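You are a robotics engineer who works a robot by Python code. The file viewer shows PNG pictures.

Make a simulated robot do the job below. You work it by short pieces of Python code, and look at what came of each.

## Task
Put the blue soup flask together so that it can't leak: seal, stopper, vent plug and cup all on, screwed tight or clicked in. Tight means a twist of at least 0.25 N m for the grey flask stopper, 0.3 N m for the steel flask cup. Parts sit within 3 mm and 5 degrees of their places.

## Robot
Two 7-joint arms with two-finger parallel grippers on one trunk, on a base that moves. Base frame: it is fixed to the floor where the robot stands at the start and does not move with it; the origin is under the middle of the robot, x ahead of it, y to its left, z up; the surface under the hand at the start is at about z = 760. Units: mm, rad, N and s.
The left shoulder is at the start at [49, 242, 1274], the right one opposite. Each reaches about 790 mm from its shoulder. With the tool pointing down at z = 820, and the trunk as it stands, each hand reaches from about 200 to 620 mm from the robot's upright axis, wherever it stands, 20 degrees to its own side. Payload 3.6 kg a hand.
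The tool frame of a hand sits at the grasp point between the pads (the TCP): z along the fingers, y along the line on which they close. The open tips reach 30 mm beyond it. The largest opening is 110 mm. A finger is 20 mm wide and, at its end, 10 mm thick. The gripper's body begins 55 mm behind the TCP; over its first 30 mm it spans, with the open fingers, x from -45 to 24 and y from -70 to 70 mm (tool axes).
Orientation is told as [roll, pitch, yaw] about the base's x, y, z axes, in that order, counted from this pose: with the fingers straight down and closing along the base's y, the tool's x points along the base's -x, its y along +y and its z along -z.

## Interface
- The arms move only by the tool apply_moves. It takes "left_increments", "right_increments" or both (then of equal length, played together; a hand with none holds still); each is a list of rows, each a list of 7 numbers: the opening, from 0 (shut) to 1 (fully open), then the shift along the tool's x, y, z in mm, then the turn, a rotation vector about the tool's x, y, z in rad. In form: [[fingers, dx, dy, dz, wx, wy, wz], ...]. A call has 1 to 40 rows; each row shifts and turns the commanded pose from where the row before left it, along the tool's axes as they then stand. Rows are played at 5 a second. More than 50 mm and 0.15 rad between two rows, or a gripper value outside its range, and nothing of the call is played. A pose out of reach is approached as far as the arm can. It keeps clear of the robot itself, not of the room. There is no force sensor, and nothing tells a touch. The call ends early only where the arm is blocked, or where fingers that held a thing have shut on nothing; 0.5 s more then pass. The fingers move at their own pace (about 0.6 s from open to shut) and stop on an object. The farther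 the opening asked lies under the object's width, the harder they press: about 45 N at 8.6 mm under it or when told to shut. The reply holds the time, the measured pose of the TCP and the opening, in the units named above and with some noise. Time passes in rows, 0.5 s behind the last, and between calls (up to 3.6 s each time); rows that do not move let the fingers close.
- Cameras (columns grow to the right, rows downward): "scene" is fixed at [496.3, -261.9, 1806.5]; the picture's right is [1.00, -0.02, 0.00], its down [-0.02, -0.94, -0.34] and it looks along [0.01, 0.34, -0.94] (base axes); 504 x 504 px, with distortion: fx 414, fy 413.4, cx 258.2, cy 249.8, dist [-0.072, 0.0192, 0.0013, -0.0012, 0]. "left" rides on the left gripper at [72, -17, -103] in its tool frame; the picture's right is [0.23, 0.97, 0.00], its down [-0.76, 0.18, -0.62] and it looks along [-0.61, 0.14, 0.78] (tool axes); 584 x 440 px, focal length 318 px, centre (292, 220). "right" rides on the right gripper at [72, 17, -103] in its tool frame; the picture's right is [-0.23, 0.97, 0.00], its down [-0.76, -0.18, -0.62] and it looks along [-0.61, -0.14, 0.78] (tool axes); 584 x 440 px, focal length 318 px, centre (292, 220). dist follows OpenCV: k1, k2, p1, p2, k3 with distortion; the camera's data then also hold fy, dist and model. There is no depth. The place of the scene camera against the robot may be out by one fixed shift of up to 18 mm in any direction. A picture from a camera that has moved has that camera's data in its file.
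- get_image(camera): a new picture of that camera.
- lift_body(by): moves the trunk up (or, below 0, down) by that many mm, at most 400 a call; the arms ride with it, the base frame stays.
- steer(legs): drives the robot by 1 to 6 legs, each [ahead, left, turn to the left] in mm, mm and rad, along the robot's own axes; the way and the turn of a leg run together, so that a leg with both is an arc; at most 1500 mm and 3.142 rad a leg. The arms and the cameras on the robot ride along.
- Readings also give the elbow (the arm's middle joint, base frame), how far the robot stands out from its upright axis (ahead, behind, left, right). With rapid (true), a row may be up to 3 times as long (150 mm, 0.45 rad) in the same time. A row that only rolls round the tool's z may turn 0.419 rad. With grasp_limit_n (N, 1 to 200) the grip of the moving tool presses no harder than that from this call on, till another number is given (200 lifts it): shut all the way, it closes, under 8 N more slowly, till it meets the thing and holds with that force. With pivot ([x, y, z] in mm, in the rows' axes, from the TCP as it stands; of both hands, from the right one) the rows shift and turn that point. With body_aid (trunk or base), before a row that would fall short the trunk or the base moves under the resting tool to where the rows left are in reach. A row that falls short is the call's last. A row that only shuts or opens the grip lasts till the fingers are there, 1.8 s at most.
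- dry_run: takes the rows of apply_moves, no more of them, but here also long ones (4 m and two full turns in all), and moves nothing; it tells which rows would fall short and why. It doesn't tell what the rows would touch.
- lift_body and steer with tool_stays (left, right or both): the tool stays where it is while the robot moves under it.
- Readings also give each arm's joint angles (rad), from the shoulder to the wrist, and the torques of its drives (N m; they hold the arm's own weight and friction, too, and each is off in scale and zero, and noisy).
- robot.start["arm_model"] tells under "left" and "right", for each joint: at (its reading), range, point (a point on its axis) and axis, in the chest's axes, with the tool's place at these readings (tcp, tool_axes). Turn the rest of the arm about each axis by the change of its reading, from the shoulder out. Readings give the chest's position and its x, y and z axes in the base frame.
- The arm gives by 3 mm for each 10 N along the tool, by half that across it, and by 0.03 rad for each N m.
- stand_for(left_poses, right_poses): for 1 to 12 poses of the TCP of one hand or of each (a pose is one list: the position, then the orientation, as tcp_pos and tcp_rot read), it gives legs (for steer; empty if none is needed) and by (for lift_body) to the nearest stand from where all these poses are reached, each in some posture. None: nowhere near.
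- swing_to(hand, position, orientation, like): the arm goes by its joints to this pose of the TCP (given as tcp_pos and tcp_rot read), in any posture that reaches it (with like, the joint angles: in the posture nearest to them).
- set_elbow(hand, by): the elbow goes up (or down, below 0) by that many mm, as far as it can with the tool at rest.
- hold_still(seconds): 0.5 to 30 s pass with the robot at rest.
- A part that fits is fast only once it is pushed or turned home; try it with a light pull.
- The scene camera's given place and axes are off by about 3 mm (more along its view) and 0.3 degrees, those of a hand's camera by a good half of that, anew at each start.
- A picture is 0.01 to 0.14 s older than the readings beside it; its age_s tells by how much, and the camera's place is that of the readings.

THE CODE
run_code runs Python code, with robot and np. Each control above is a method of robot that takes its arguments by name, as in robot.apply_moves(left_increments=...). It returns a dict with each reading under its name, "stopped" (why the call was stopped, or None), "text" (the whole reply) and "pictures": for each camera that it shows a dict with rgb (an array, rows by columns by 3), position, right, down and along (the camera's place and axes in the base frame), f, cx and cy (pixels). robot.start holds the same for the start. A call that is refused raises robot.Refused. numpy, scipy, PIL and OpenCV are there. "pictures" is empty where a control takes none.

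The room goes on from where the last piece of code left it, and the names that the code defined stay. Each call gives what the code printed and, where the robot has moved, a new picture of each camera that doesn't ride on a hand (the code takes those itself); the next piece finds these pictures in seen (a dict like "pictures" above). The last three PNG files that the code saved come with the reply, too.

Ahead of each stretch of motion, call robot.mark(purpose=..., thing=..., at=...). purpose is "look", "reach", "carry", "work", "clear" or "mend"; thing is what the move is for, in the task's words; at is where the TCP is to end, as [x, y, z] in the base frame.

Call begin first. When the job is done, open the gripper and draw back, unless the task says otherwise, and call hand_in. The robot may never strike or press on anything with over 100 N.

Request:
begin()

```text
The code runs in /workdir/runs/start0.
t: 0.0
left_tcp_pos: [470.5, 322.9, 1023.0]
left_tcp_rot: [-0.001, 0.0, -0.002]
left_width: 110.0
left_joint angles: [1.025, 0.916, -0.901, 1.735, 2.009, -2.208, 1.442]
left_joint torques: [14.12, 4.86, 5.82, 2.31, -0.03, -0.19, -0.18]
left_elbow: [229.4, 473.4, 1168.0]
right_tcp_pos: [468.1, -127.8, 1075.2]
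right_tcp_rot: [0.0, 0.0, -0.002]
right_width: 109.7
right_joint angles: [1.822, 0.538, -1.826, 1.726, -1.948, 1.658, -2.482]
right_joint torques: [20.66, -0.02, 8.27, -0.33, 0.14, 0.05, -0.03]
right_elbow: [327.1, -373.9, 1316.4]
trunk travel left (down, up): [-389.0, 374.0]
robot x, y, heading: [1.8, 1.1, -0.005]
stands out: [527.0, 270.0, 553.0, 446.0]
chest position: [28.4, -0.1, 1275.2]
chest axes: [[0.9968, 0.0, -0.0802], [0.0, 1.0, -0.0001], [0.0802, 0.0001, 0.9968]]
at 0 s; pictures: scene
```

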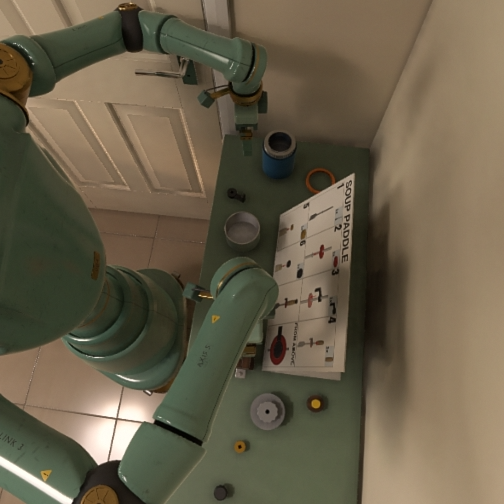

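```python
from PIL import Image
import cv2, os
print(robot.start.keys())
print(robot.start['arm_model'])
def save(p,name,scale=1,crop=None):
    im=Image.fromarray(p['rgb'].astype(np.uint8))
    if crop: im=im.crop(crop)
    if scale!=1: im=im.resize((int(im.width*scale),int(im.height*scale)),Image.LANCZOS)
    im.save(name)
P={}
for c in ['scene','left','right']:
    r=robot.get_image(camera=c)
    P[c]=r['pictures'][c]
    print({k:v for k,v in P[c].items() if k!='rgb'})
    save(P[c],c+'0.png',2.5 if c=='scene' else 2)
print(r.keys())
```

```text
dict_keys(['stopped', 'text', 't', 'left_tcp_pos', 'left_tcp_rot', 'left_width', 'left_joint angles', 'left_joint torques', 'left_elbow', 'right_tcp_pos', 'right_tcp_rot', 'right_width', 'right_joint angles', 'right_joint torques', 'right_elbow', 'trunk travel left (down, up)', 'robot x, y, heading', 'stands out', 'chest position', 'chest axes', 'pictures', 'arm_model'])
{'left': {'at': [1.02451, 0.9156, -0.90059, 1.73538, 2.00957, -2.20749, 1.44182], 'range': [[-1.15192, 2.96706], [-0.40143, 2.56563], [-2.56563, 2.56563], [0.03491, 2.51327], [-2.86234, 2.86234], [-2.86234, 2.86234], [-3.00197, 3.00197]], 'point': [[19.3, 173.6, 0.2], [19.3, 241.6, 0.2], [68.1, 315.8, -29.4], [206.7, 475.1, -92.4], [295.5, 440.2, -76.8], [443.7, 322.5, -26.4], [448.1, 322.5, -81.2]], 'axis': [[0.0, -1.0, -0.0001], [0.5192, -0.0001, 0.8547], [-0.5208, -0.7929, 0.3163], [0.014, -0.3784, -0.9255], [-0.7567, 0.601, -0.2572], [-0.896, -0.1121, 0.4296], [-0.0803, -0.0001, 0.9968]], 'slides': [False, False, False, False, False, False, False], 'tcp': [459.0, 322.5, -215.8], 'tool_axes': [[-0.9968, -0.0009, -0.0803], [-0.0009, 1.0, 0.0], [0.0803, 0.0001, -0.9968]]}, 'right': {'at': [1.82247, 0.53686, -1.82596, 1.72683, -1.94849, 1.65824, -2.48186], 'range':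 [[-1.15192, 2.96706], [-0.40143, 2.56563], [-2.56563, 2.56563], [0.03491, 2.51327], [-2.86234, 2.86234], [-2.86234, 2.86234], [-3.00197, 3.00197]], 'point': [[19.3, -173.8, 0.2], [19.3, -241.8, 0.2], [97.2, -289.7, 20.3], [294.8, -377.1, 63.6], [358.6, -305.1, 55.1], [438.2, -128.7, 25.2], [442.6, -128.7, -29.6]], 'axis': [[0.0, -1.0, -0.0001], [0.2495, 0.0001, -0.9684], [0.8321, -0.5115, 0.2143], [-0.1164, 0.2168, 0.9693], [0.4063, 0.9009, -0.1527], [-0.4891, 0.6841, -0.5411], [0.0801, -0.0001, -0.9968]], 'slides': [False, False, False, False, False, False, False], 'tcp': [453.4, -128.7, -164.2], 'tool_axes': [[-0.9968, -0.0003, -0.0801], [-0.0003, 1.0, -0.0001], [0.0801, -0.0001, -0.9968]]}}
{'position': array([ 496.3, -261.9, 1806.5]), 'right': array([ 0.9998, -0.0194,  0.    ]), 'down': array([-0.0182, -0.9395, -0.342 ]), 'along': array([ 0.0066,  0.342 , -0.9397]), 'f': 414.0, 'cx': 258.2, 'cy': 249.8, 'fy': 413.4, 'dist': array([-0.072 ,  0.0192,  0.0013, -0.0012,  0.    ]), 'model': 'radial', 'age_s': 0.111}
{'position': array([ 398.7,  306. , 1126.3]), 'right': array([-0.2295,  0.9734, -0.0011]), 'down': array([0.7611, 0.1802, 0.6231]), 'along': array([ 0.6066,  0.1421, -0.7822]), 'f': 317.9, 'cx': 292.0, 'cy': 220.0, 'age_s': 0.044}
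{'position': array([ 396.8, -112.6, 1176.4]), 'right': array([ 2.259e-01,  9.741e-01, -8.000e-04]), 'down': array([ 0.7625, -0.1763,  0.6225]), 'along': array([ 0.6061, -0.1412, -0.7827]), 'f': 317.9, 'cx': 292.0, 'cy': 220.0, 'age_s': 0.046}
dict_keys(['stopped', 'text', 'taken', 'pictures'])
at 0 s; pictures: scene0.png, left0.png, right0.png
```

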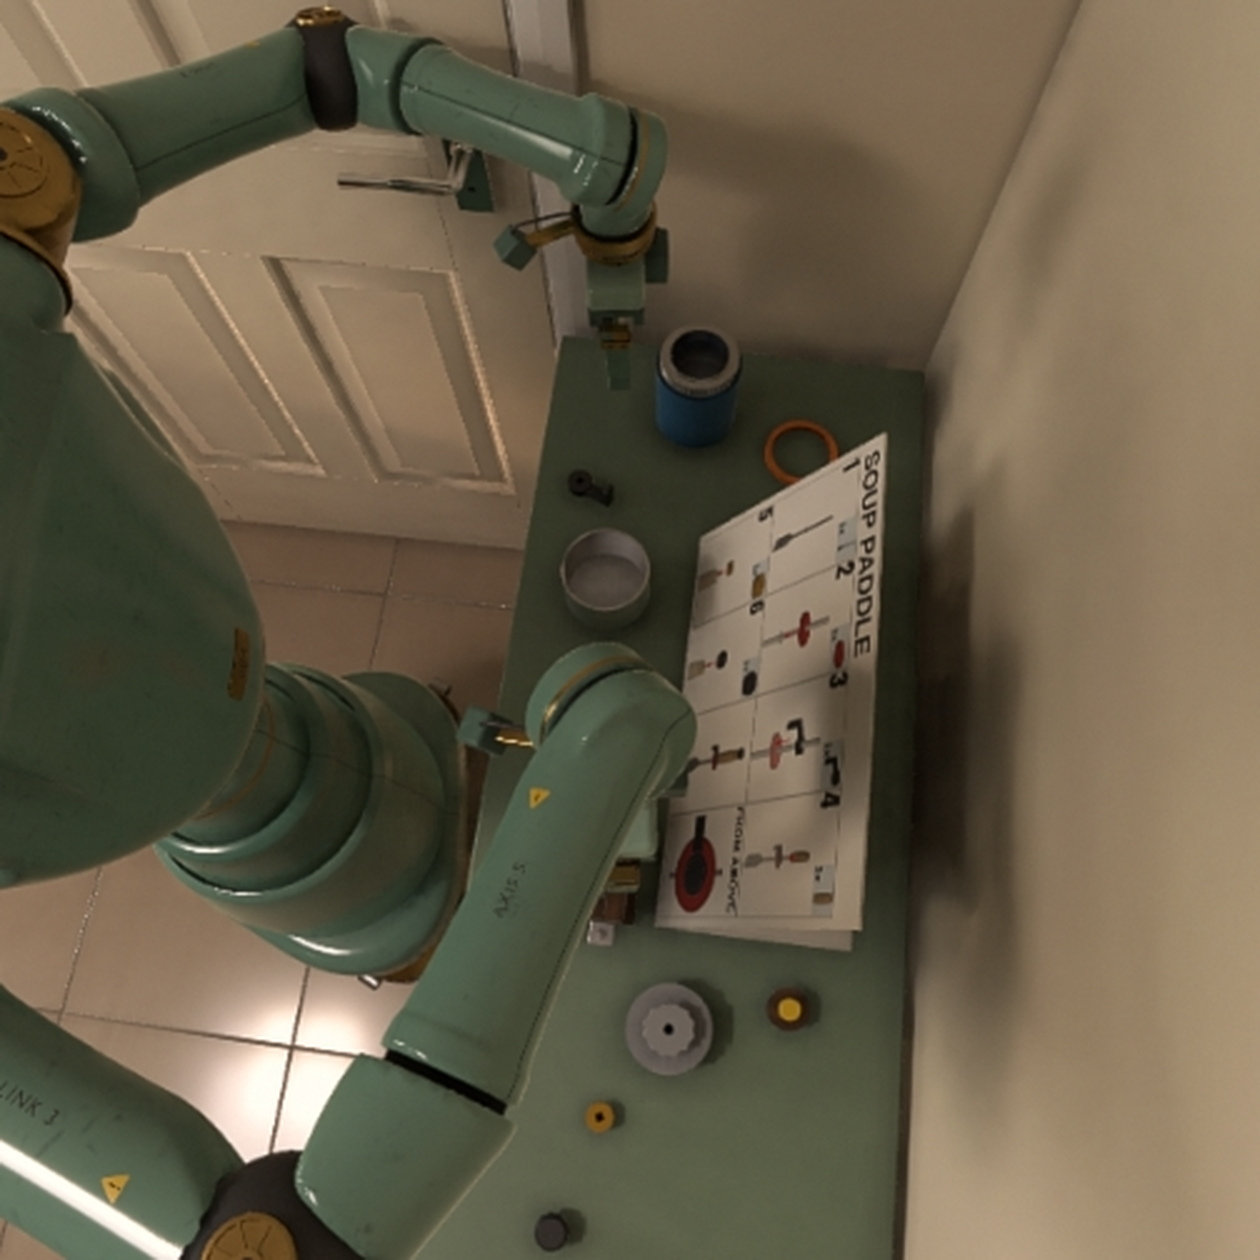

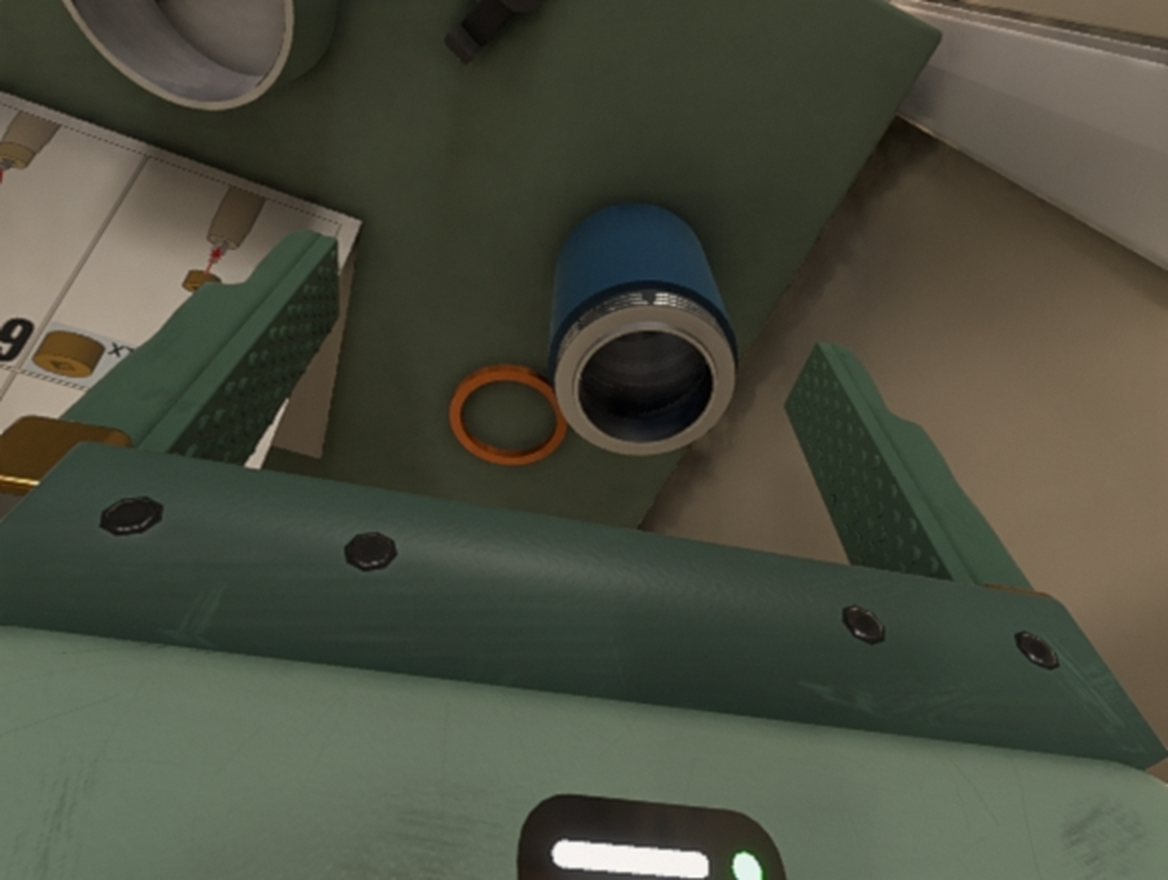

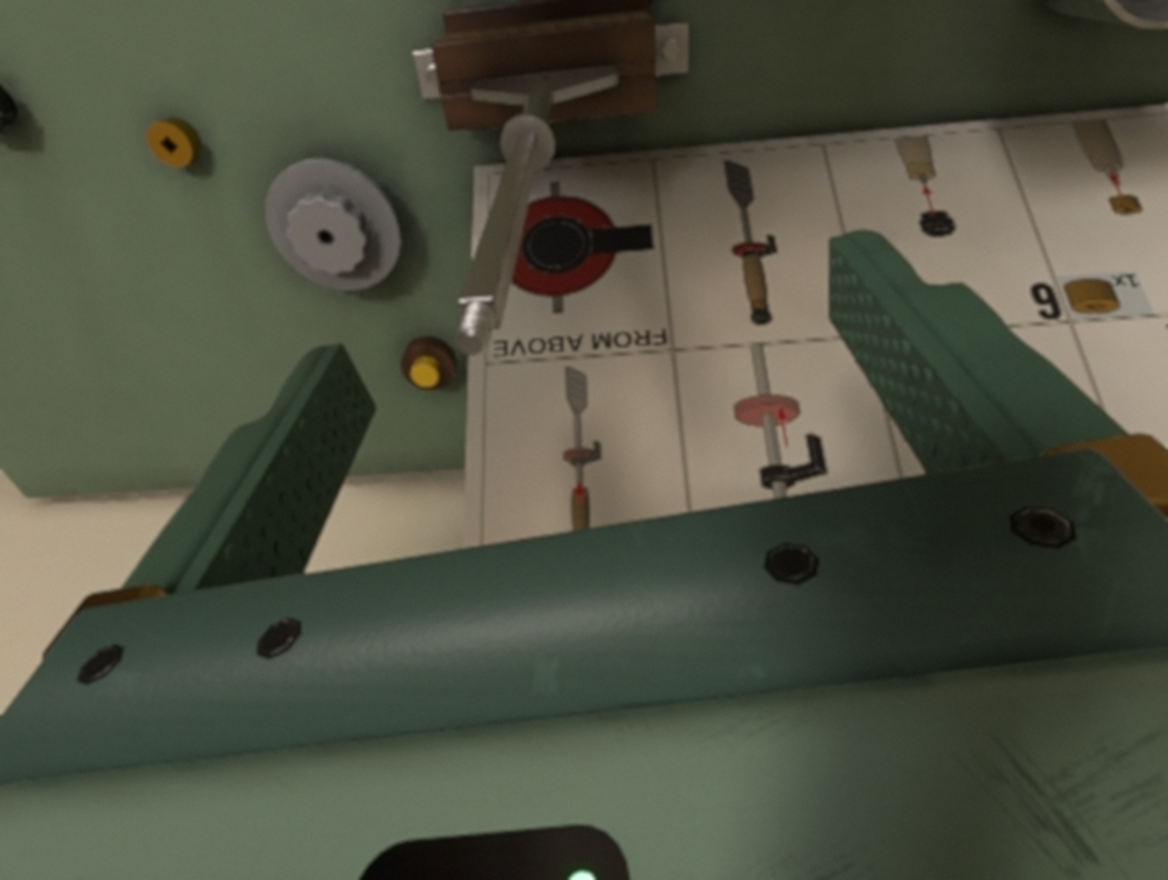

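```python
def grab(c,n=4):
    ps=[robot.get_image(camera=c)['pictures'][c] for i in range(n)]
    p=dict(ps[-1]); p['rgb']=np.mean([q['rgb'].astype(float) for q in ps],0)
    for k in ['position','right','down','along']: p[k]=np.mean([q[k] for q in ps],0)
    return p
def save(p,name,scale=1,crop=None,gamma=1.0,grid=0):
    a=np.clip(p['rgb']/255.,0,1)**gamma*255
    im=Image.fromarray(a.astype(np.uint8))
    if crop: im=im.crop(crop)
    else: crop=(0,0,im.width,im.height)
    if scale!=1: im=im.resize((int(im.width*scale),int(im.height*scale)),Image.BICUBIC)
    if grid:
        from PIL import ImageDraw
        d=ImageDraw.Draw(im)
        for u in range(0,700,grid):
            if crop[0]<=u<crop[2]:
                x=(u-crop[0]+.5)*scale; d.line([(x,0),(x,8)],fill='cyan'); d.text((x+2,8),str(u),fill='cyan')
            if crop[1]<=u<crop[3]:
                y=(u-crop[1]+.5)*scale; d.line([(0,y),(8,y)],fill='cyan'); d.text((10,y-4),str(u),fill='cyan')
    im.save(name)
    return im
for c in P: P[c]=grab(c,6)
P0=dict(P)
save(P['scene'],'a.png',8,(210,115,350,265),0.7,10)
save(P['scene'],'b.png',8,(200,340,350,504),0.7,10)
save(P['right'],'c.png',4,(0,0,360,220),0.7,20)
print(robot.get_image(camera='scene')['text'])
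```

```text
taken
at 0 s; pictures: a.png, b.png, c.png
```

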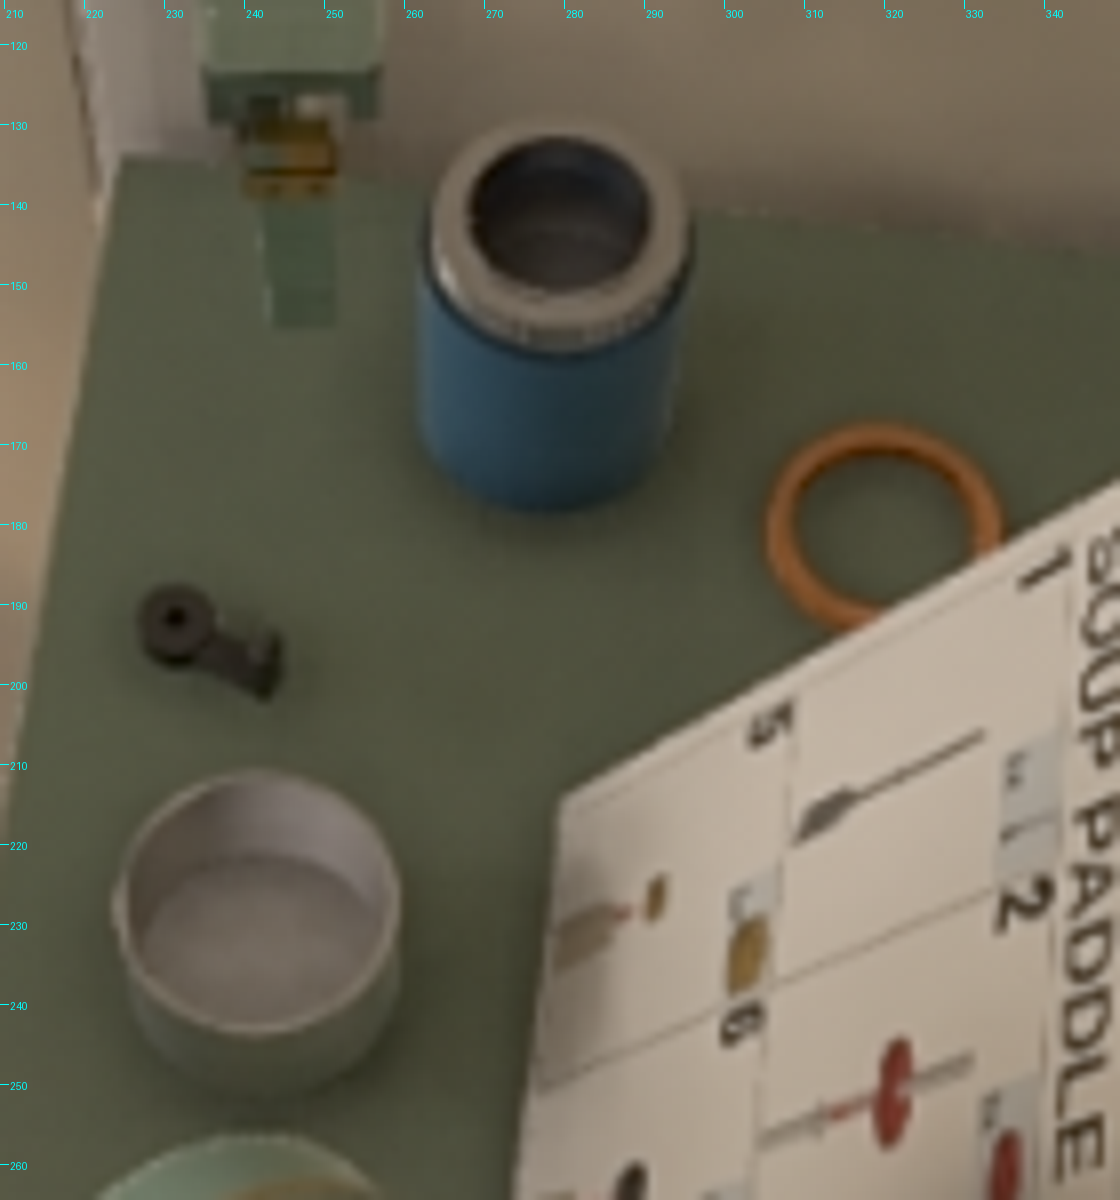

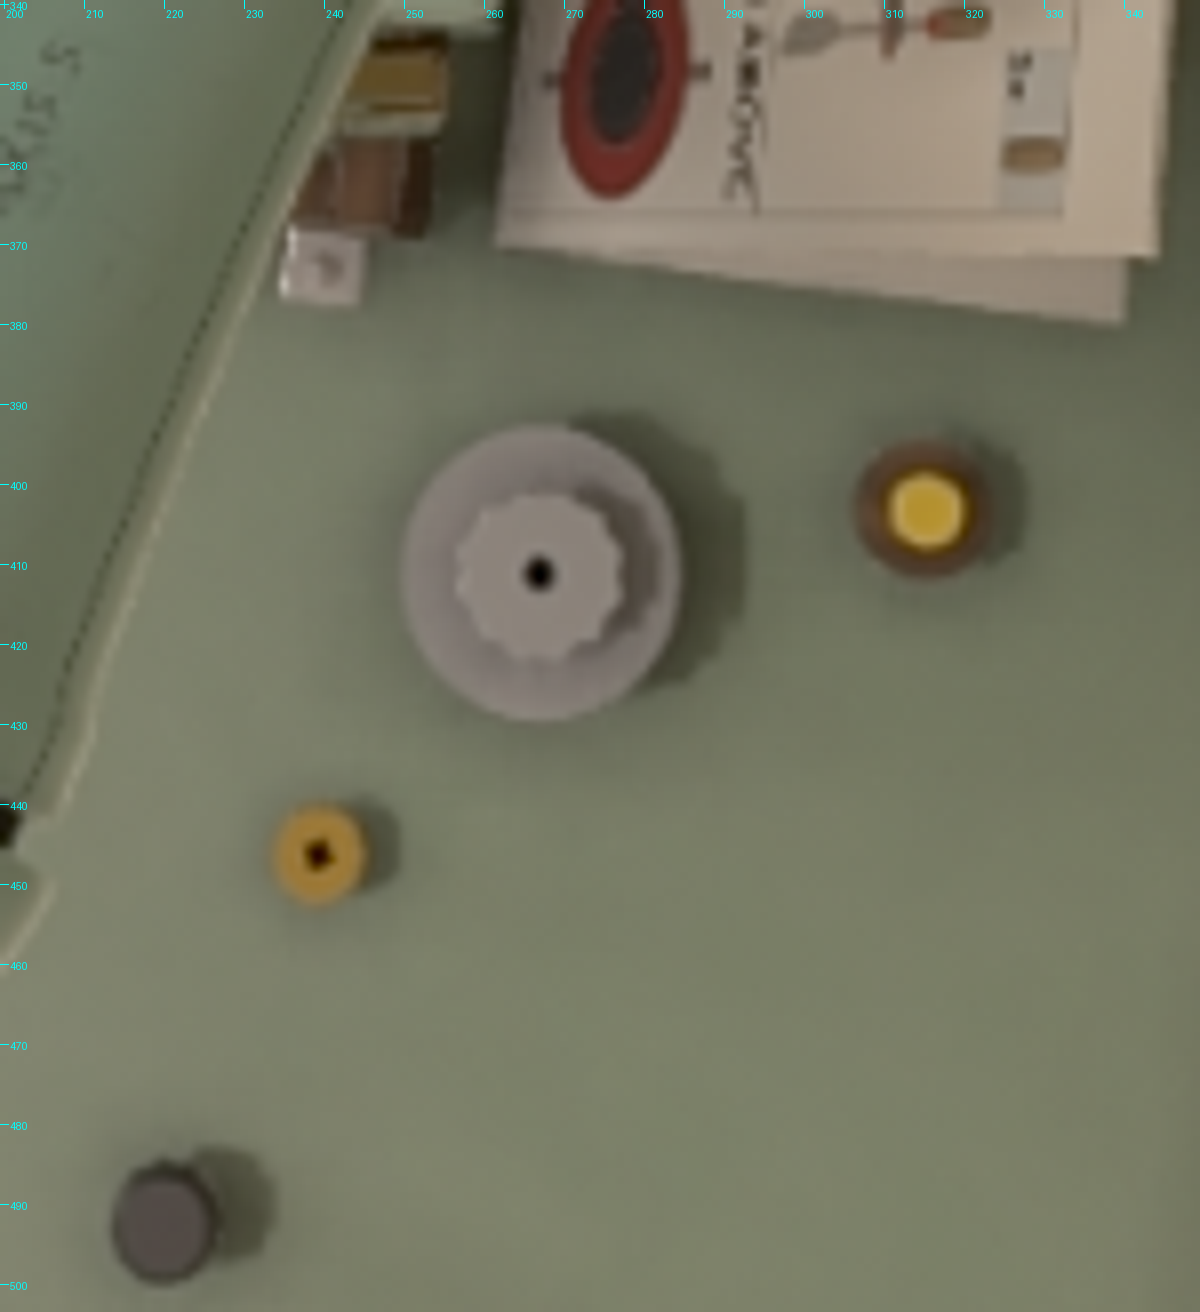

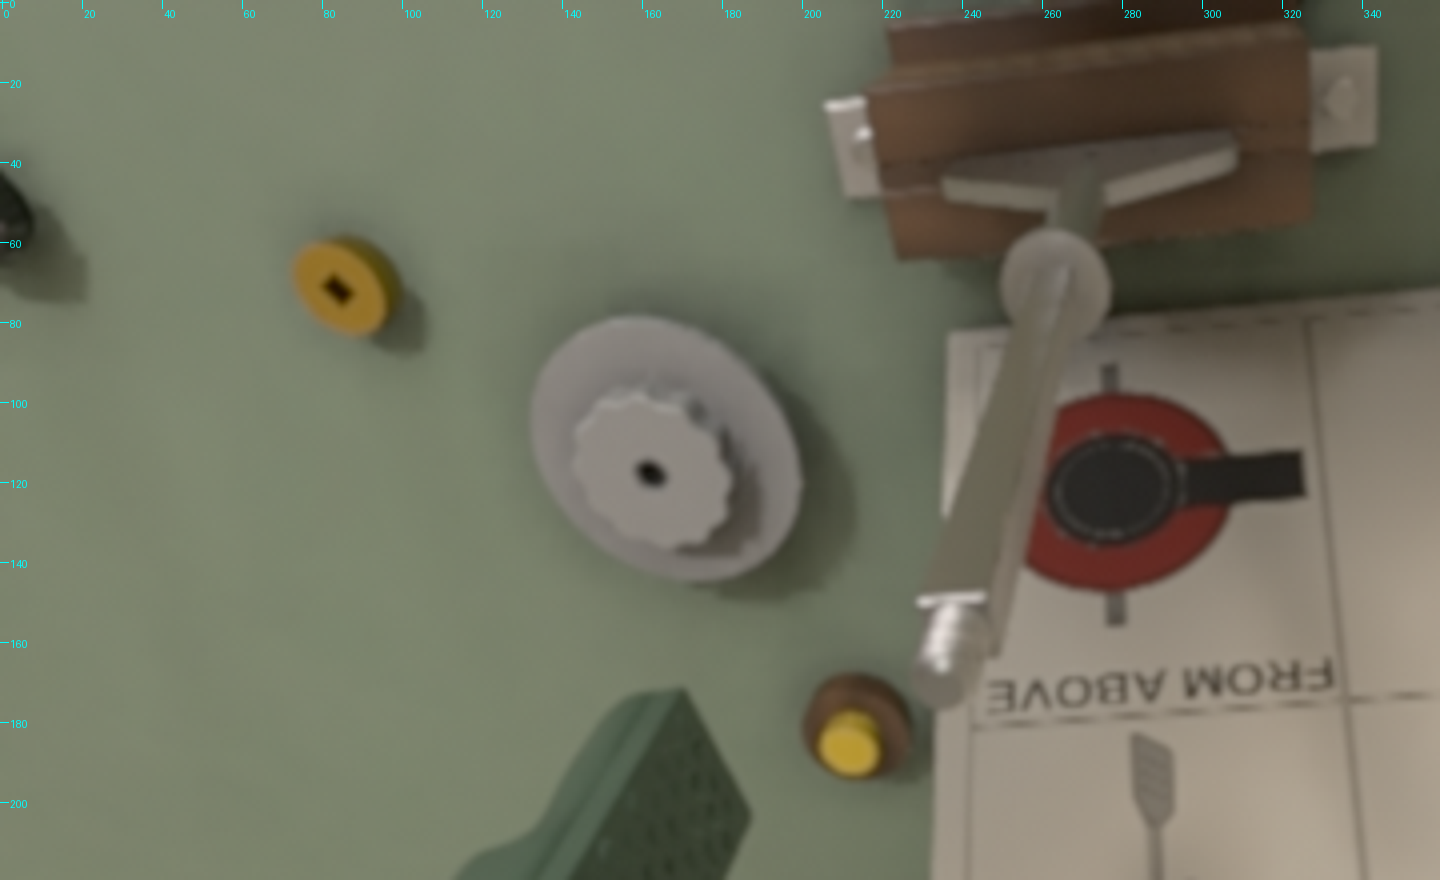

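```python
from scipy.spatial.transform import Rotation as Rot
from scipy.optimize import least_squares
np.set_printoptions(precision=3,suppress=True,linewidth=150)
def camR(p):
    M=np.array([p['right'],p['down'],p['along']]); U,S,Vt=np.linalg.svd(M); return U@Vt
def K(p): return np.array([[p['f'],0,p['cx']],[0,p.get('fy',p['f']),p['cy']],[0,0,1.]])
def ray(p,uv):
    uv=np.array(uv,float).reshape(-1,1,2)
    n=cv2.undistortPoints(uv,K(p),np.array(p.get('dist',np.zeros(5)),float)).reshape(-1,2)
    d=np.c_[n,np.ones(len(n))]@camR(p)
    d/=np.linalg.norm(d,axis=1)[:,None]
    return d if len(d)>1 else d[0]
def proj(p,X):
    X=np.array(X,float).reshape(-1,3)
    c=(X-p['position'])@camR(p).T
    uv,_=cv2.projectPoints(c.reshape(-1,1,3),np.zeros(3),np.zeros(3),K(p),np.array(p.get('dist',np.zeros(5)),float))
    uv=uv.reshape(-1,2)
    return uv if len(uv)>1 else uv[0]
def onz(p,uv,z):
    d=ray(p,uv); return p['position']+d*((z-p['position'][2])/d[...,2:3])
def tri(*obs):
    A=np.zeros((3,3));b=np.zeros(3)
    for p,uv in obs:
        d=ray(p,uv);M=np.eye(3)-np.outer(d,d);A+=M;b+=M@p['position']
    X=np.linalg.solve(A,b)
    return X,[np.round(proj(p,X)-uv,1) for p,uv in obs]
S,L,R=P0['scene'],P0['left'],P0['right']
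print('stopper hole',tri((S,(266.9,411.1)),(R,(162,117.7))))
print('plug top',tri((S,(315.4,403.2)),(R,(211.7,186.8))))
print('washer',tri((S,(239.3,446.3)),(R,(84,72))))
print('card corner',tri((S,(261.3,370)),(R,(236.5,82.3))))
print('vice tab',tri((S,(234.3,377)),(R,(205.7,25))))
print('flask top',tri((S,(279.6,141.1)),(L,(322.5,192.5))))
print('ring',tri((S,(320,180.3)),(L,(254,207.5))))
print('card corner L',tri((S,(279.5,214.3)),(L,(181,109.5))))
print('table corner L',tri((S,(224.6,134)),(L,(470.5,17))))
for n,uv in dict(t1=(224.6,134),t2=(369.5,149),t3=(359,500),t4=(200,280)).items(): print(n,onz(S,uv,760))
save(L,'a.png',6,(210,90,390,245),0.7,10)
save(L,'b.png',4,(0,0,300,240),0.7,20)
save(R,'c.png',4,(300,0,584,220),0.7,20)
```

```text
stopper hole (array([ 507.688, -292.983,  800.301]), [array([-3.5,  2.1]), array([6.5, 5.6])])
plug top (array([ 624.531, -280.454,  777.254]), [array([-2.5,  2.8]), array([5.4, 2.9])])
washer (array([ 443.167, -366.067,  782.435]), [array([-3.7,  1.1]), array([6.4, 6.9])])
card corner (array([ 497.779, -199.855,  760.845]), [array([-3. ,  2.4]), array([6.2, 5.2])])
vice tab (array([ 431.754, -213.147,  770.191]), [array([-3.4,  1.4]), array([5.6, 7.4])])
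flask top (array([561.912, 378.48 , 873.264]), [array([-1.5,  2.4]), array([4. , 6.4])])
ring (array([679.522, 319.912, 762.205]), [array([-1.8,  2.4]), array([2.9, 5.1])])
card corner L (array([557.718, 215.233, 767.745]), [array([-2.4,  1.4]), array([2.3, 6.8])])
table corner L (array([403.58 , 479.827, 774.446]), [array([-2.5,  0.9]), array([-1.7,  9.7])])
t1 [409.642 493.405 760.   ]
t2 [842.496 433.552 760.   ]
t3 [ 719.847 -486.22   760.   ]
t4 [349.4   37.51 760.  ]
at 0 s; pictures: a.png, b.png, c.png
```

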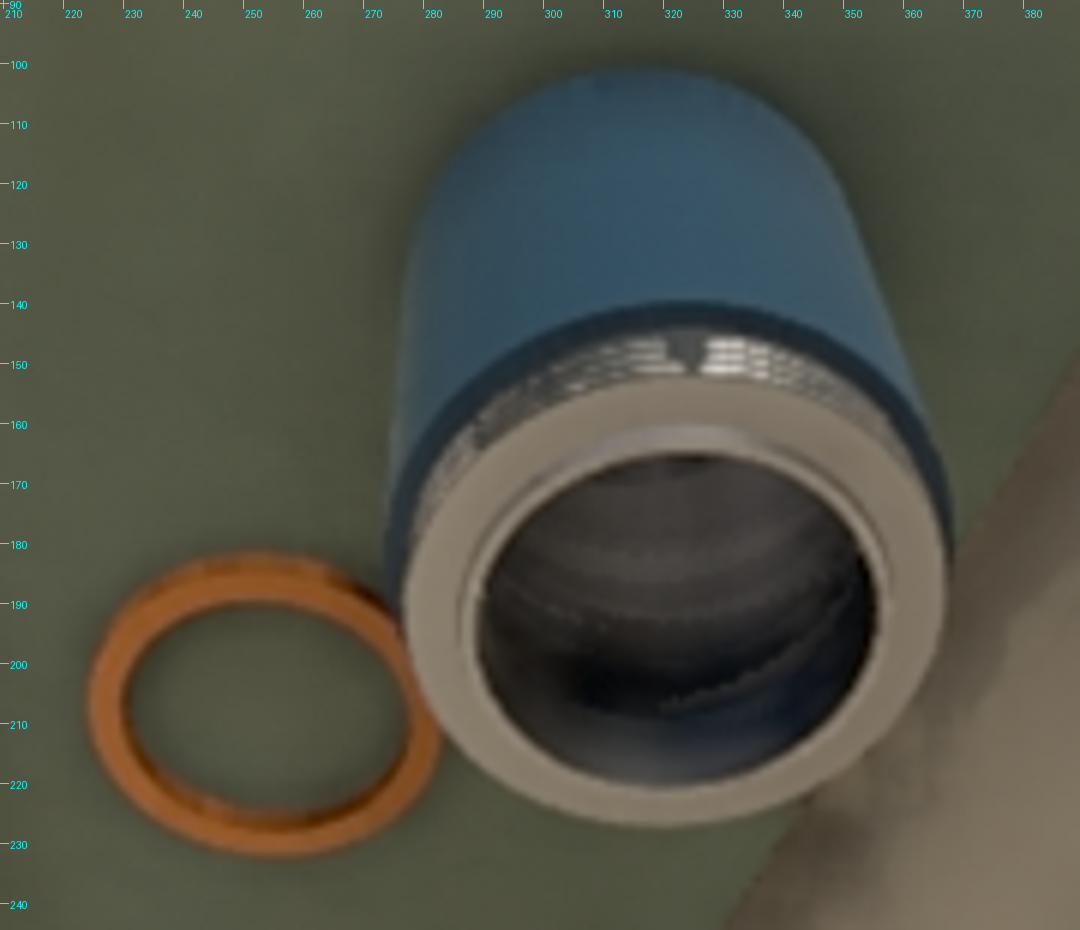

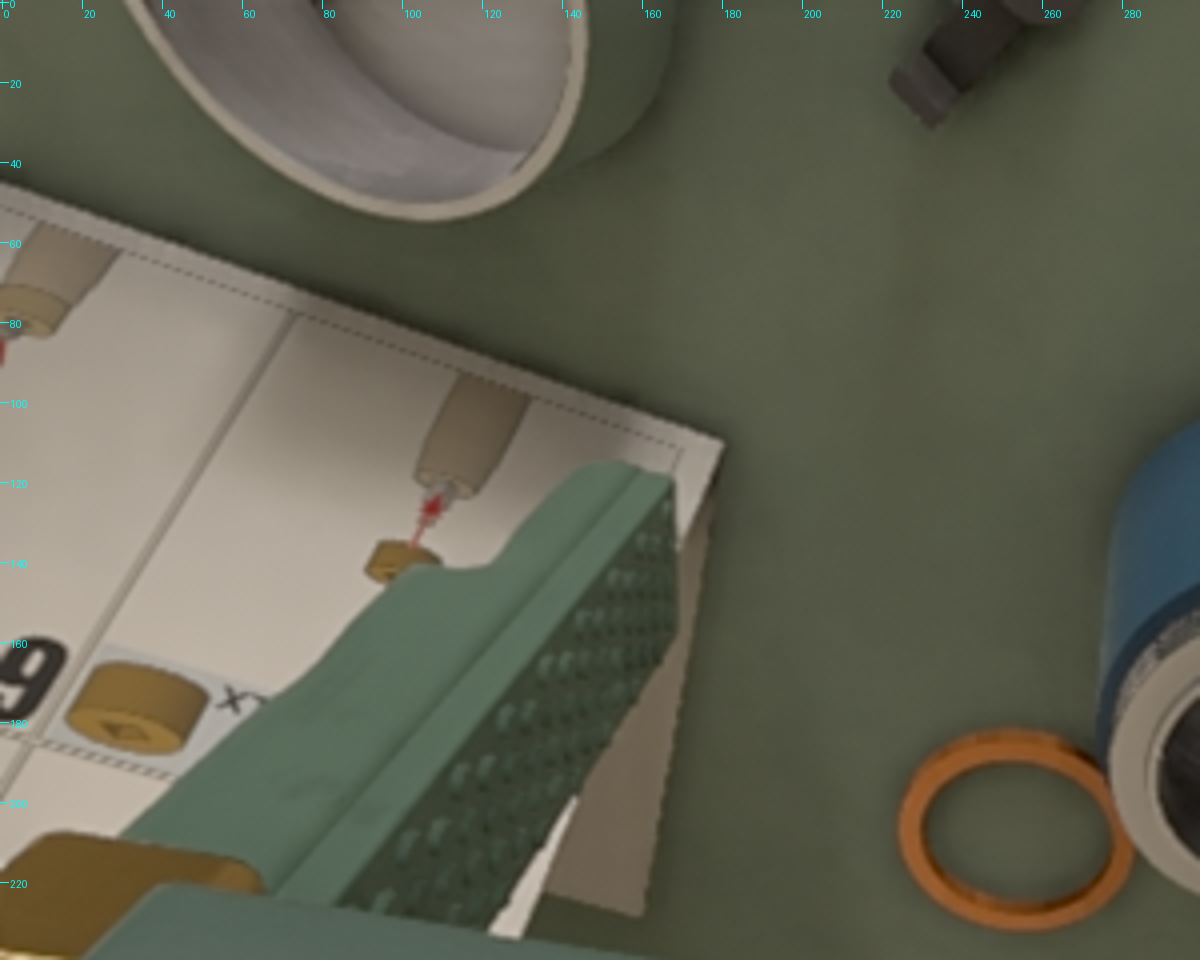

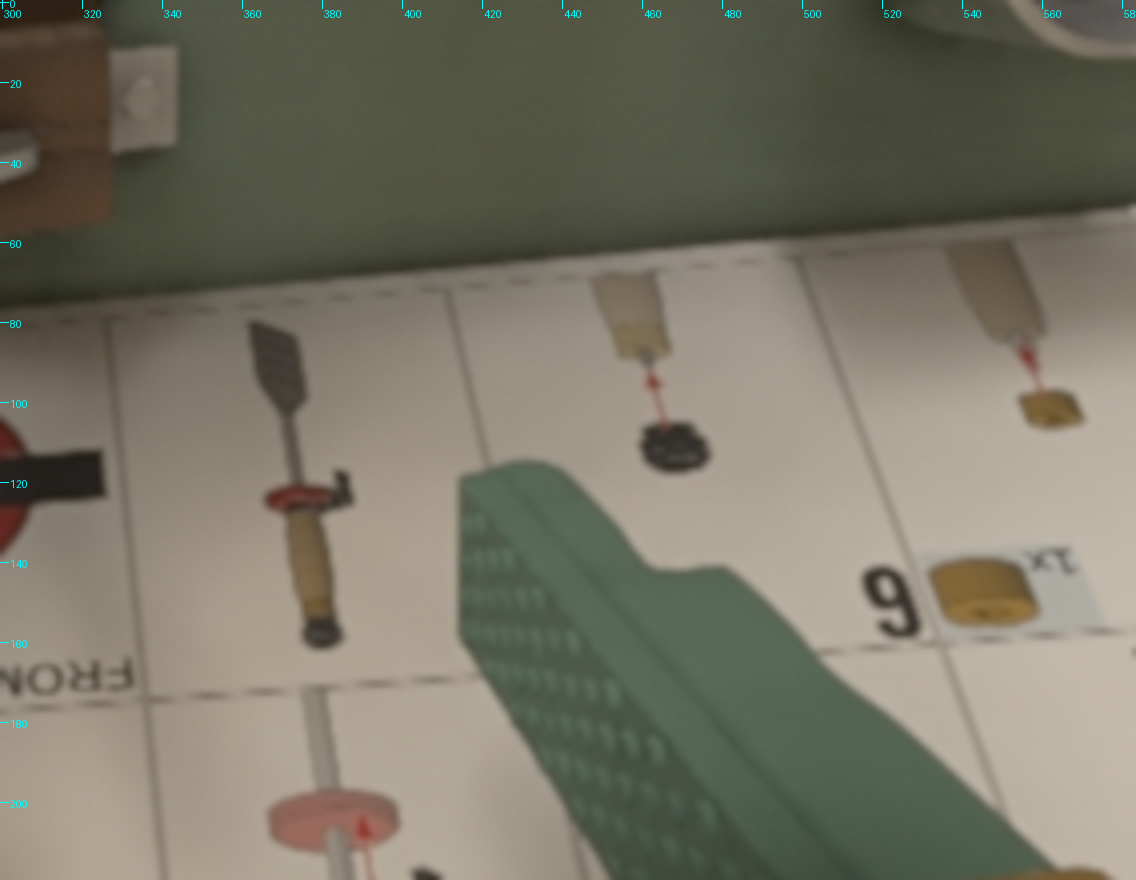

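```python
pairs=[((266.9,411.1),R,(162,117.7)),((315.4,403.2),R,(211.7,186.8)),((239.3,446.3),R,(84,72)),((261.3,370),R,(236.5,82.3)),((234.3,377),R,(205.7,25)),
((279.6,141.1),L,(322.5,192.5)),((320,180.8),L,(254,207.5)),((279.5,214.3),L,(180,109.5)),((224.6,134),L,(470.5,17))]
print(proj(S,[470.5,322.9-55,993]),proj(S,[470.5,322.9-65,993]))
def adj(p,x):
    q=dict(p);q['position']=p['position']+x[:3];Rm=Rot.from_rotvec(x[3:6]).as_matrix()
    for k in ['right','down','along']:q[k]=Rm@p[k]
    return q
def res(x):
    s=adj(S,x);r=[]
    for a,p,b in pairs:
        d1=ray(s,a);d2=ray(p,b);n=np.cross(d1,d2);n/=np.linalg.norm(n)
        r.append(n@(s['position']-p['position'])/2)
    r+=list((proj(s,[470.5,322.9-60,993])-(247.3,155.3))/1.0)
    r+=list(x[:3]/12)+list(x[3:]/0.004)
    return r
o=least_squares(res,np.zeros(6),x_scale=[1,1,1,.001,.001,.001]);print(o.x,o.fun)
SX=o.x;S2=adj(S,SX)
for a,p,b in pairs: print(tri((S2,a),(p,b)))
print('card top corners', onz(S2,(354.5,173.5),900),onz(S2,(344,371.5),900))
```

```text
[242.455 154.476] [242.48  158.204]
[-11.752  -6.768   3.871  -0.003   0.003  -0.002] [-0.302 -0.105  0.074 -0.512  0.207 -0.965 -0.74   0.329  0.04   1.062 -1.801 -0.979 -0.564  0.323 -0.683  0.848 -0.461]
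(array([ 500.448, -298.42 ,  797.937]), [array([-0.1,  0.1]), array([0.2, 0.2])])
(array([ 615.304, -284.142,  782.126]), [array([-0.,  0.]), array([0.1, 0. ])])
(array([ 435.631, -374.726,  773.028]), [array([ 0., -0.]), array([-0.1, -0.1])])
(array([ 489.694, -204.177,  764.875]), [array([-0.2,  0.1]), array([0.3, 0.3])])
(array([ 424.11 , -218.775,  761.225]), [array([ 0.1, -0. ]), array([-0.1, -0.2])])
(array([551.365, 371.157, 881.544]), [array([-0.2,  0.3]), array([0.6, 0.9])])
(array([670.398, 314.872, 764.522]), [array([-0.2,  0.2]), array([0.3, 0.5])])
(array([550.494, 211.136, 767.219]), [array([ 0.1, -0.1]), array([-0.1, -0.3])])
(array([396.148, 480.725, 766.609]), [array([ 0., -0.]), array([ 0., -0.])])
card top corners [735.773 259.322 900.   ] [ 665.394 -219.937  900.   ]
at 0 s; pictures: none, as the robot has not moved
```

```python
from scipy.ndimage import map_coordinates, gaussian_filter
from PIL import ImageDraw
def circ(c,r,ang=None,Rm=np.eye(3)):
    if ang is None: ang=np.arange(0,361,4)
    a=np.radians(ang); return np.array(c)+r*np.c_[np.cos(a),np.sin(a),0*a]@Rm.T
def edges(p,c,r,ang,hw=2.0,Rm=np.eye(3),minc=3,sign=0):
    uv=proj(p,circ(c,r,ang,Rm)); t=proj(p,circ(c,r,np.array(ang)+1,Rm))-uv; t/=np.linalg.norm(t,axis=1)[:,None]
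    n=np.c_[t[:,1],-t[:,0]]; n*=np.sign(np.sum(n*(uv-proj(p,c)),1))[:,None]
    s=np.arange(-hw-.5,hw+.51,.1);out=[]
    im=[gaussian_filter(p['rgb'][...,k].astype(float),0.6) for k in range(3)]
    for a,b in zip(uv,n):
        q=a+s[:,None]*b
        if q.min()<1 or q[:,0].max()>im[0].shape[1]-2 or q[:,1].max()>im[0].shape[0]-2: continue
        v=np.array([map_coordinates(i,[q[:,1],q[:,0]],order=1) for i in im])
        d=v[:,10:]-v[:,:-10]
        g=np.linalg.norm(d,axis=0) if sign==0 else sign*d.sum(0)/1.7
        k=g.argmax()
        if g[k]>minc and 0<k<len(g)-1:
            w=np.clip(g-0.8*g[k],0,None)*(abs(np.arange(len(g))-k)<10); out.append(a+(w@s[5:-5]/w.sum())*b)
    return np.array(out)
def fitz(p,uv,z):
    X=onz(p,uv,z)[:,:2]
    o=least_squares(lambda x:np.linalg.norm(X-x[:2],axis=1)-x[2],[*X.mean(0),30],loss='soft_l1',f_scale=.3)
    return o.x,round(o.fun.std(),2),len(X)
def refine(p,c,r,ang=np.arange(0,360,5),hw=2,it=3,**k):
    c=np.array(c,float)
    for i in range(it):
        e=edges(p,c,r,ang,hw,**k);x,s,n=fitz(p,e,c[2]);c[:2]=x[:2];r=x[2]
    print('fit',c,round(r,2),'sd',s,'n',n)
    return c,r,e
def over(p,name,scale,crop,curves=(),pts=(),gamma=.7,grid=20):
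    if crop is None: crop=(0,0,p['rgb'].shape[1],p['rgb'].shape[0])
    im=save(p,name,scale,crop,gamma,grid);d=ImageDraw.Draw(im)
    cols=['red','lime','yellow','magenta','cyan','white']
    for i,C in enumerate(curves):
        uv=(proj(p,C).reshape(-1,2)-crop[:2]+.5)*scale
        d.line([tuple(a) for a in uv],fill=cols[i%6])
    for e in pts:
        for a in (np.array(e).reshape(-1,2)-crop[:2]+.5)*scale: d.ellipse([a[0]-1,a[1]-1,a[0]+1,a[1]+1],fill='white')
    im.save(name)
def z6(pts,o=(210,90),s=6): return np.array(pts)/s+o-.5
x=fitz(L,z6([(690,453),(477,630),(878,610),(670,786)]),882)[0];print(x)
c1,r1,e1=refine(L,[x[0],x[1],882],x[2])
x=fitz(L,z6([(690,375),(405,620),(947,600),(670,827)]),878)[0];print(x)
c2,r2,e2=refine(L,[x[0],x[1],878],x[2])
x=fitz(L,z6([(690,423),(460,630),(890,590),(540,475),(820,465)]),878)[0];print('lip base',x)
x=fitz(L,z6([(690,300),(385,560),(953,550),(480,375),(860,370)]),865)[0];print('shoulder',x)
x=fitz(L,z6([(640,66),(450,180),(820,170),(530,97),(750,97)]),760)[0];print('base',x)
x=fitz(L,z6([(260,560),(87,705),(275,857),(425,785),(130,810)]),765)[0];print('ring out',x)
x=fitz(L,z6([(260,603),(122,705),(275,830),(410,725),(165,795)]),765)[0];print('ring in',x)
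x=fitz(L,z6([(125,0),(200,105),(430,221),(540,180),(588,30)],(0,0),4),810)[0];print('cup',x)
c3,r3,e3=refine(L,[x[0],x[1],810],x[2],sign=-1)
x=fitz(S2,z6([(258,768),(115,900),(402,900),(255,1036)],(210,115),8),810)[0];print('cup S',x)
for z in [800,810,820,830]:
    print(z,fitz(L,e3,z),fitz(S2,z6([(258,768),(115,900),(402,900),(255,1036)],(210,115),8),z))
over(L,'a.png',6,(210,90,390,245),[circ(c1,r1),circ(c2,r2)],[e1,e2])
```

```text
[552.494 370.712  30.706]
fit [552.628 370.573 882.   ] 30.96 sd 0.12 n 72
[553.382 370.959  41.951]
fit [553.211 370.8   878.   ] 41.79 sd 0.4 n 67
lip base [552.805 370.722  33.36 ]
shoulder [552.145 370.346  45.392]
base [548.5   369.53   41.728]
ring out [672.43  313.401  43.404]
ring in [673.676 314.821  33.805]
cup [451.156 146.493  47.741]
fit [450.74  146.225 810.   ] 47.72 sd 0.08 n 32
cup S [447.23  156.923  47.402]
800 (array([452.386, 141.174,  49.227]), np.float64(0.08), 32) (array([446.857, 161.177,  47.876]), np.float64(0.35), 4)
810 (array([450.74 , 146.225,  47.719]), np.float64(0.08), 32) (array([447.23 , 156.923,  47.402]), np.float64(0.35), 4)
820 (array([449.095, 151.277,  46.21 ]), np.float64(0.08), 32) (array([447.603, 152.669,  46.928]), np.float64(0.34), 4)
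830 (array([447.449, 156.328,  44.702]), np.float64(0.08), 32) (array([447.976, 148.414,  46.455]), np.float64(0.34), 4)
at 0 s; pictures: a.png
```

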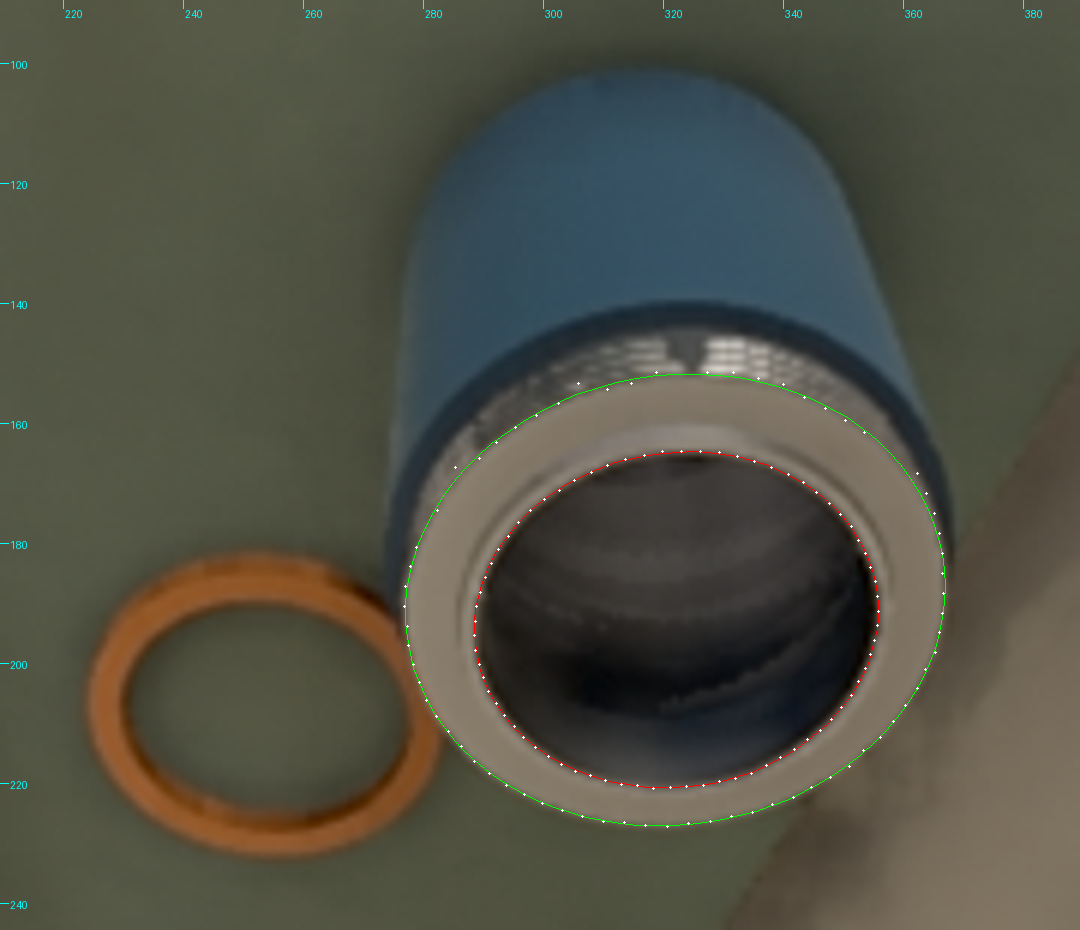

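```python
print('door floor line',onz(S2,(90,208.5),0),onz(S2,(209,219),0))
print('table front',onz(S2,(224.6,134),760),onz(S2,(200,280),760),onz(S2,(189,350),760))
print('table back',onz(S2,(369.5,149),760),onz(S2,(359,500),760))
print('vice tabs',onz(R,(215,36),764),onz(R,(335,24),764))
for z in [980,1000,1020,1040]: print('rod top',onz(R,(235,168),z))
print('hook',onz(S2,(231.5,191.7),775),onz(S2,(243,197),775))
for z in [950,1000,1050]: print('door handle',onz(S2,(136,72),z),onz(S2,(182,75),z),onz(S2,(187,59),z))
def T(r): print(r['text'])
T(robot.stand_for(left_poses=[[673,314,791,0,0,0]]))
T(robot.stand_for(left_poses=[[673,314,791,0,0,0],[673,314,930,0,0,0],[553,371,910,0,0,0]]))
T(robot.stand_for(right_poses=[[615,-284,805,0,0,1.2]]))
T(robot.stand_for(right_poses=[[615,-284,805,0,0,1.2],[500,-298,810,0,0,0],[440,30,950,0,0,0]],left_poses=[[673,314,791,0,0,0],[553,371,910,0,0,0]]))
T(robot.dry_run(left_increments=[[1,-203,-9,232,0,0,0]]))
```

```text
door floor line [-324.765  618.393    0.   ] [260.331 546.766   0.   ]
table front [395.551 485.454 760.   ] [334.14   29.167 760.   ] [ 311.035 -151.633  760.   ]
table back [828.735 423.817 760.   ] [ 704.914 -497.068  760.   ]
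vice tabs [ 436.538 -211.888  764.   ] [455.698 -77.512 764.   ]
rod top [ 494.73  -176.349  980.   ]
rod top [ 484.758 -169.857 1000.   ]
rod top [ 474.785 -163.366 1020.   ]
rod top [ 464.813 -156.874 1040.   ]
hook [417.803 280.224 775.   ] [449.944 262.796 775.   ]
door handle [171.997 556.734 950.   ] [296.549 541.226 950.   ] [307.34  596.995 950.   ]
door handle [ 190.161  508.766 1000.   ] [ 307.475  494.16  1000.   ] [ 317.638  546.687 1000.   ]
door handle [ 208.325  460.799 1050.   ] [ 318.4    447.093 1050.   ] [ 327.937  496.38  1050.   ]
legs: [[75.0, 0.0, 0.0]]
by: -300.0
legs: [[75.0, 0.0, 0.0]]
by: -300.0
legs: []
by: -300.0
legs: [[75.0, 0.0, 0.0]]
by: -300.0
left hand would fall short: row 1 (row 1: the arm is stretched; short by 105.0 mm and 0.0 rad; the last pose is in reach with the trunk moved by -250.0 mm; with body_aid the robot looks for a place from which the rows are in reach)
at 0 s; pictures: scene
```

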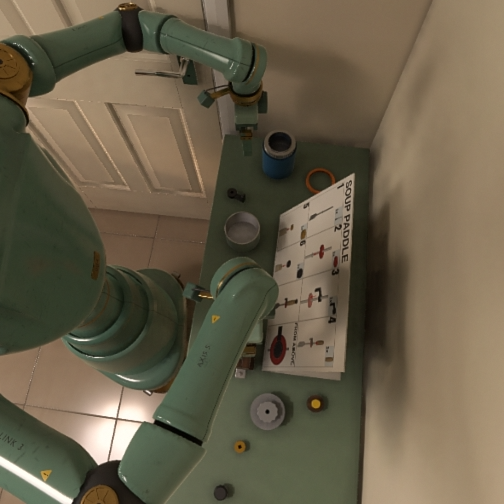

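```python
r=robot.dry_run(left_increments=[[1,-203,-9,232,0,0,0]]);print({k:v for k,v in r.items() if k not in('pictures','text')})
for x in [560,580,600,620,640,660,680,700,720,740,760]:
    print(x,robot.dry_run(left_increments=[[1,-(x-470.5),-9,232,0,0,0]])['text'][35:190])
AM=robot.start['arm_model']
R0=np.diag([-1.,1,-1])
def rpy2R(a): return Rot.from_euler('xyz',a).as_matrix()@R0
def R2rpy(M): return Rot.from_matrix(M@R0.T).as_euler('xyz')
def chest(r): return np.array(r['chest position']),Rot.from_matrix(np.array(r['chest axes']).T).as_matrix()
def rotm(a,t):
    Kx=np.array([[0,-a[2],a[1]],[a[2],0,-a[0]],[-a[1],a[0],0]]);return np.eye(3)+np.sin(t)*Kx+(1-np.cos(t))*Kx@Kx
MM={h:dict(at=np.array(m['at']),pt=np.array(m['point']),ax=np.array(m['axis'])/np.linalg.norm(m['axis'],axis=1)[:,None],tcp=np.array(m['tcp']),R=Rot.from_matrix(np.array(m['tool_axes']).T).as_matrix(),rg=np.array(m['range'])) for h,m in AM.items()}
def fk(h,q,ch):
    m=MM[h];t=ch[0].copy();Rm=ch[1].copy();pts=[];axs=[]
    for i in range(7):
        pts.append(Rm@m['pt'][i]+t);axs.append(Rm@m['ax'][i])
        Ri=rotm(m['ax'][i],q[i]-m['at'][i]);t=t+Rm@(m['pt'][i]-Ri@m['pt'][i]);Rm=Rm@Ri
    return Rm@m['tcp']+t,Rm@m['R'],np.array(pts),np.array(axs)
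ST=robot.start
for h in ['left','right']:
    p,M,pts,axs=fk(h,ST[h+'_joint angles'],chest(ST));print(p,R2rpy(M));print(pts)
cur=[fk(h,ST[h+'_joint angles'],chest(ST)) for h in ['left','right']]
over(S2,'a.png',4,(0,0,300,200),[np.vstack([c[2],c[0]]) for c in cur])
over(S2,'b.png',4,(0,230,300,504),[np.vstack([c[2],c[0]]) for c in cur]+[np.array([[446,-145,760],[446,-145,1078]])])
```

```text
{'stopped': None, 'left hand would fall short': 'row 1 (row 1: the arm is stretched; short by 105.0 mm and 0.0 rad; the last pose is in reach with the trunk moved by -250.0 mm; with body_aid the robot looks for a place from which the rows are in reach)'}
560 
580 row 1: the arm is stretched; short by 12.0 mm and 0.0 rad; the last pose is in reach with the trunk moved by -100.0 mm; with body_aid the robot looks for a
600 row 1: the arm is stretched; short by 34.0 mm and 0.0 rad; the last pose is in reach with the trunk moved by -150.0 mm; with body_aid the robot looks for a
620 row 1: the arm is stretched; short by 54.0 mm and 0.0 rad; the last pose is in reach with the trunk moved by -150.0 mm; with body_aid the robot looks for a
640 row 1: the arm is stretched; short by 73.0 mm and 0.0 rad; the last pose is in reach with the trunk moved by -200.0 mm; with body_aid the robot looks for a
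660 row 1: the arm is stretched; short by 92.0 mm and 0.0 rad; the last pose is in reach with the trunk moved by -200.0 mm; with body_aid the robot looks for a
680 row 1: the arm is stretched; short by 111.0 mm and 0.0 rad; the last pose is in reach with the trunk moved by -250.0 mm; with body_aid the robot looks for 
700 row 1: the arm is stretched; short by 129.0 mm and 0.0 rad; the last pose is in reach with the trunk moved by -300.0 mm; with body_aid the robot looks for 
720 row 1: the arm is stretched; short by 148.0 mm and 0.0 rad; the last pose is in reach with the trunk moved by -350.0 mm; with body_aid the robot looks for 
740 row 1: the arm is stretched; short by 165.0 mm and 0.0 rad; the last pose is in reach with the trunk moved by -300.0 mm; with body_aid the robot looks for 
760 row 1: the arm is stretched; short by 184.0 mm and 0.0 rad; the last pose is in reach with the trunk moved by -300.0 mm; with body_aid the robot looks for 
[ 468.727  322.816 1023.319] [ 0.001 -0.     0.001]
[[  47.653  173.5   1273.834]
 [  47.653  241.5   1273.827]
 [  93.914  315.72  1240.442]
 [ 226.998  475.069 1166.605]
 [ 316.782  440.214 1175.022]
 [ 468.608  322.581 1213.335]
 [ 468.616  322.649 1158.359]]
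[ 467.393 -129.305 1075.025] [ 0.     0.001 -0.001]
[[  47.655 -173.9   1273.869]
 [  47.655 -241.9   1273.876]
 [ 126.869 -289.89  1287.622]
 [ 327.22  -377.517 1314.831]
 [ 390.268 -305.638 1301.229]
 [ 467.543 -129.384 1265.034]
 [ 467.502 -129.361 1210.058]]
at 0 s; pictures: scene, a.png, b.png
```

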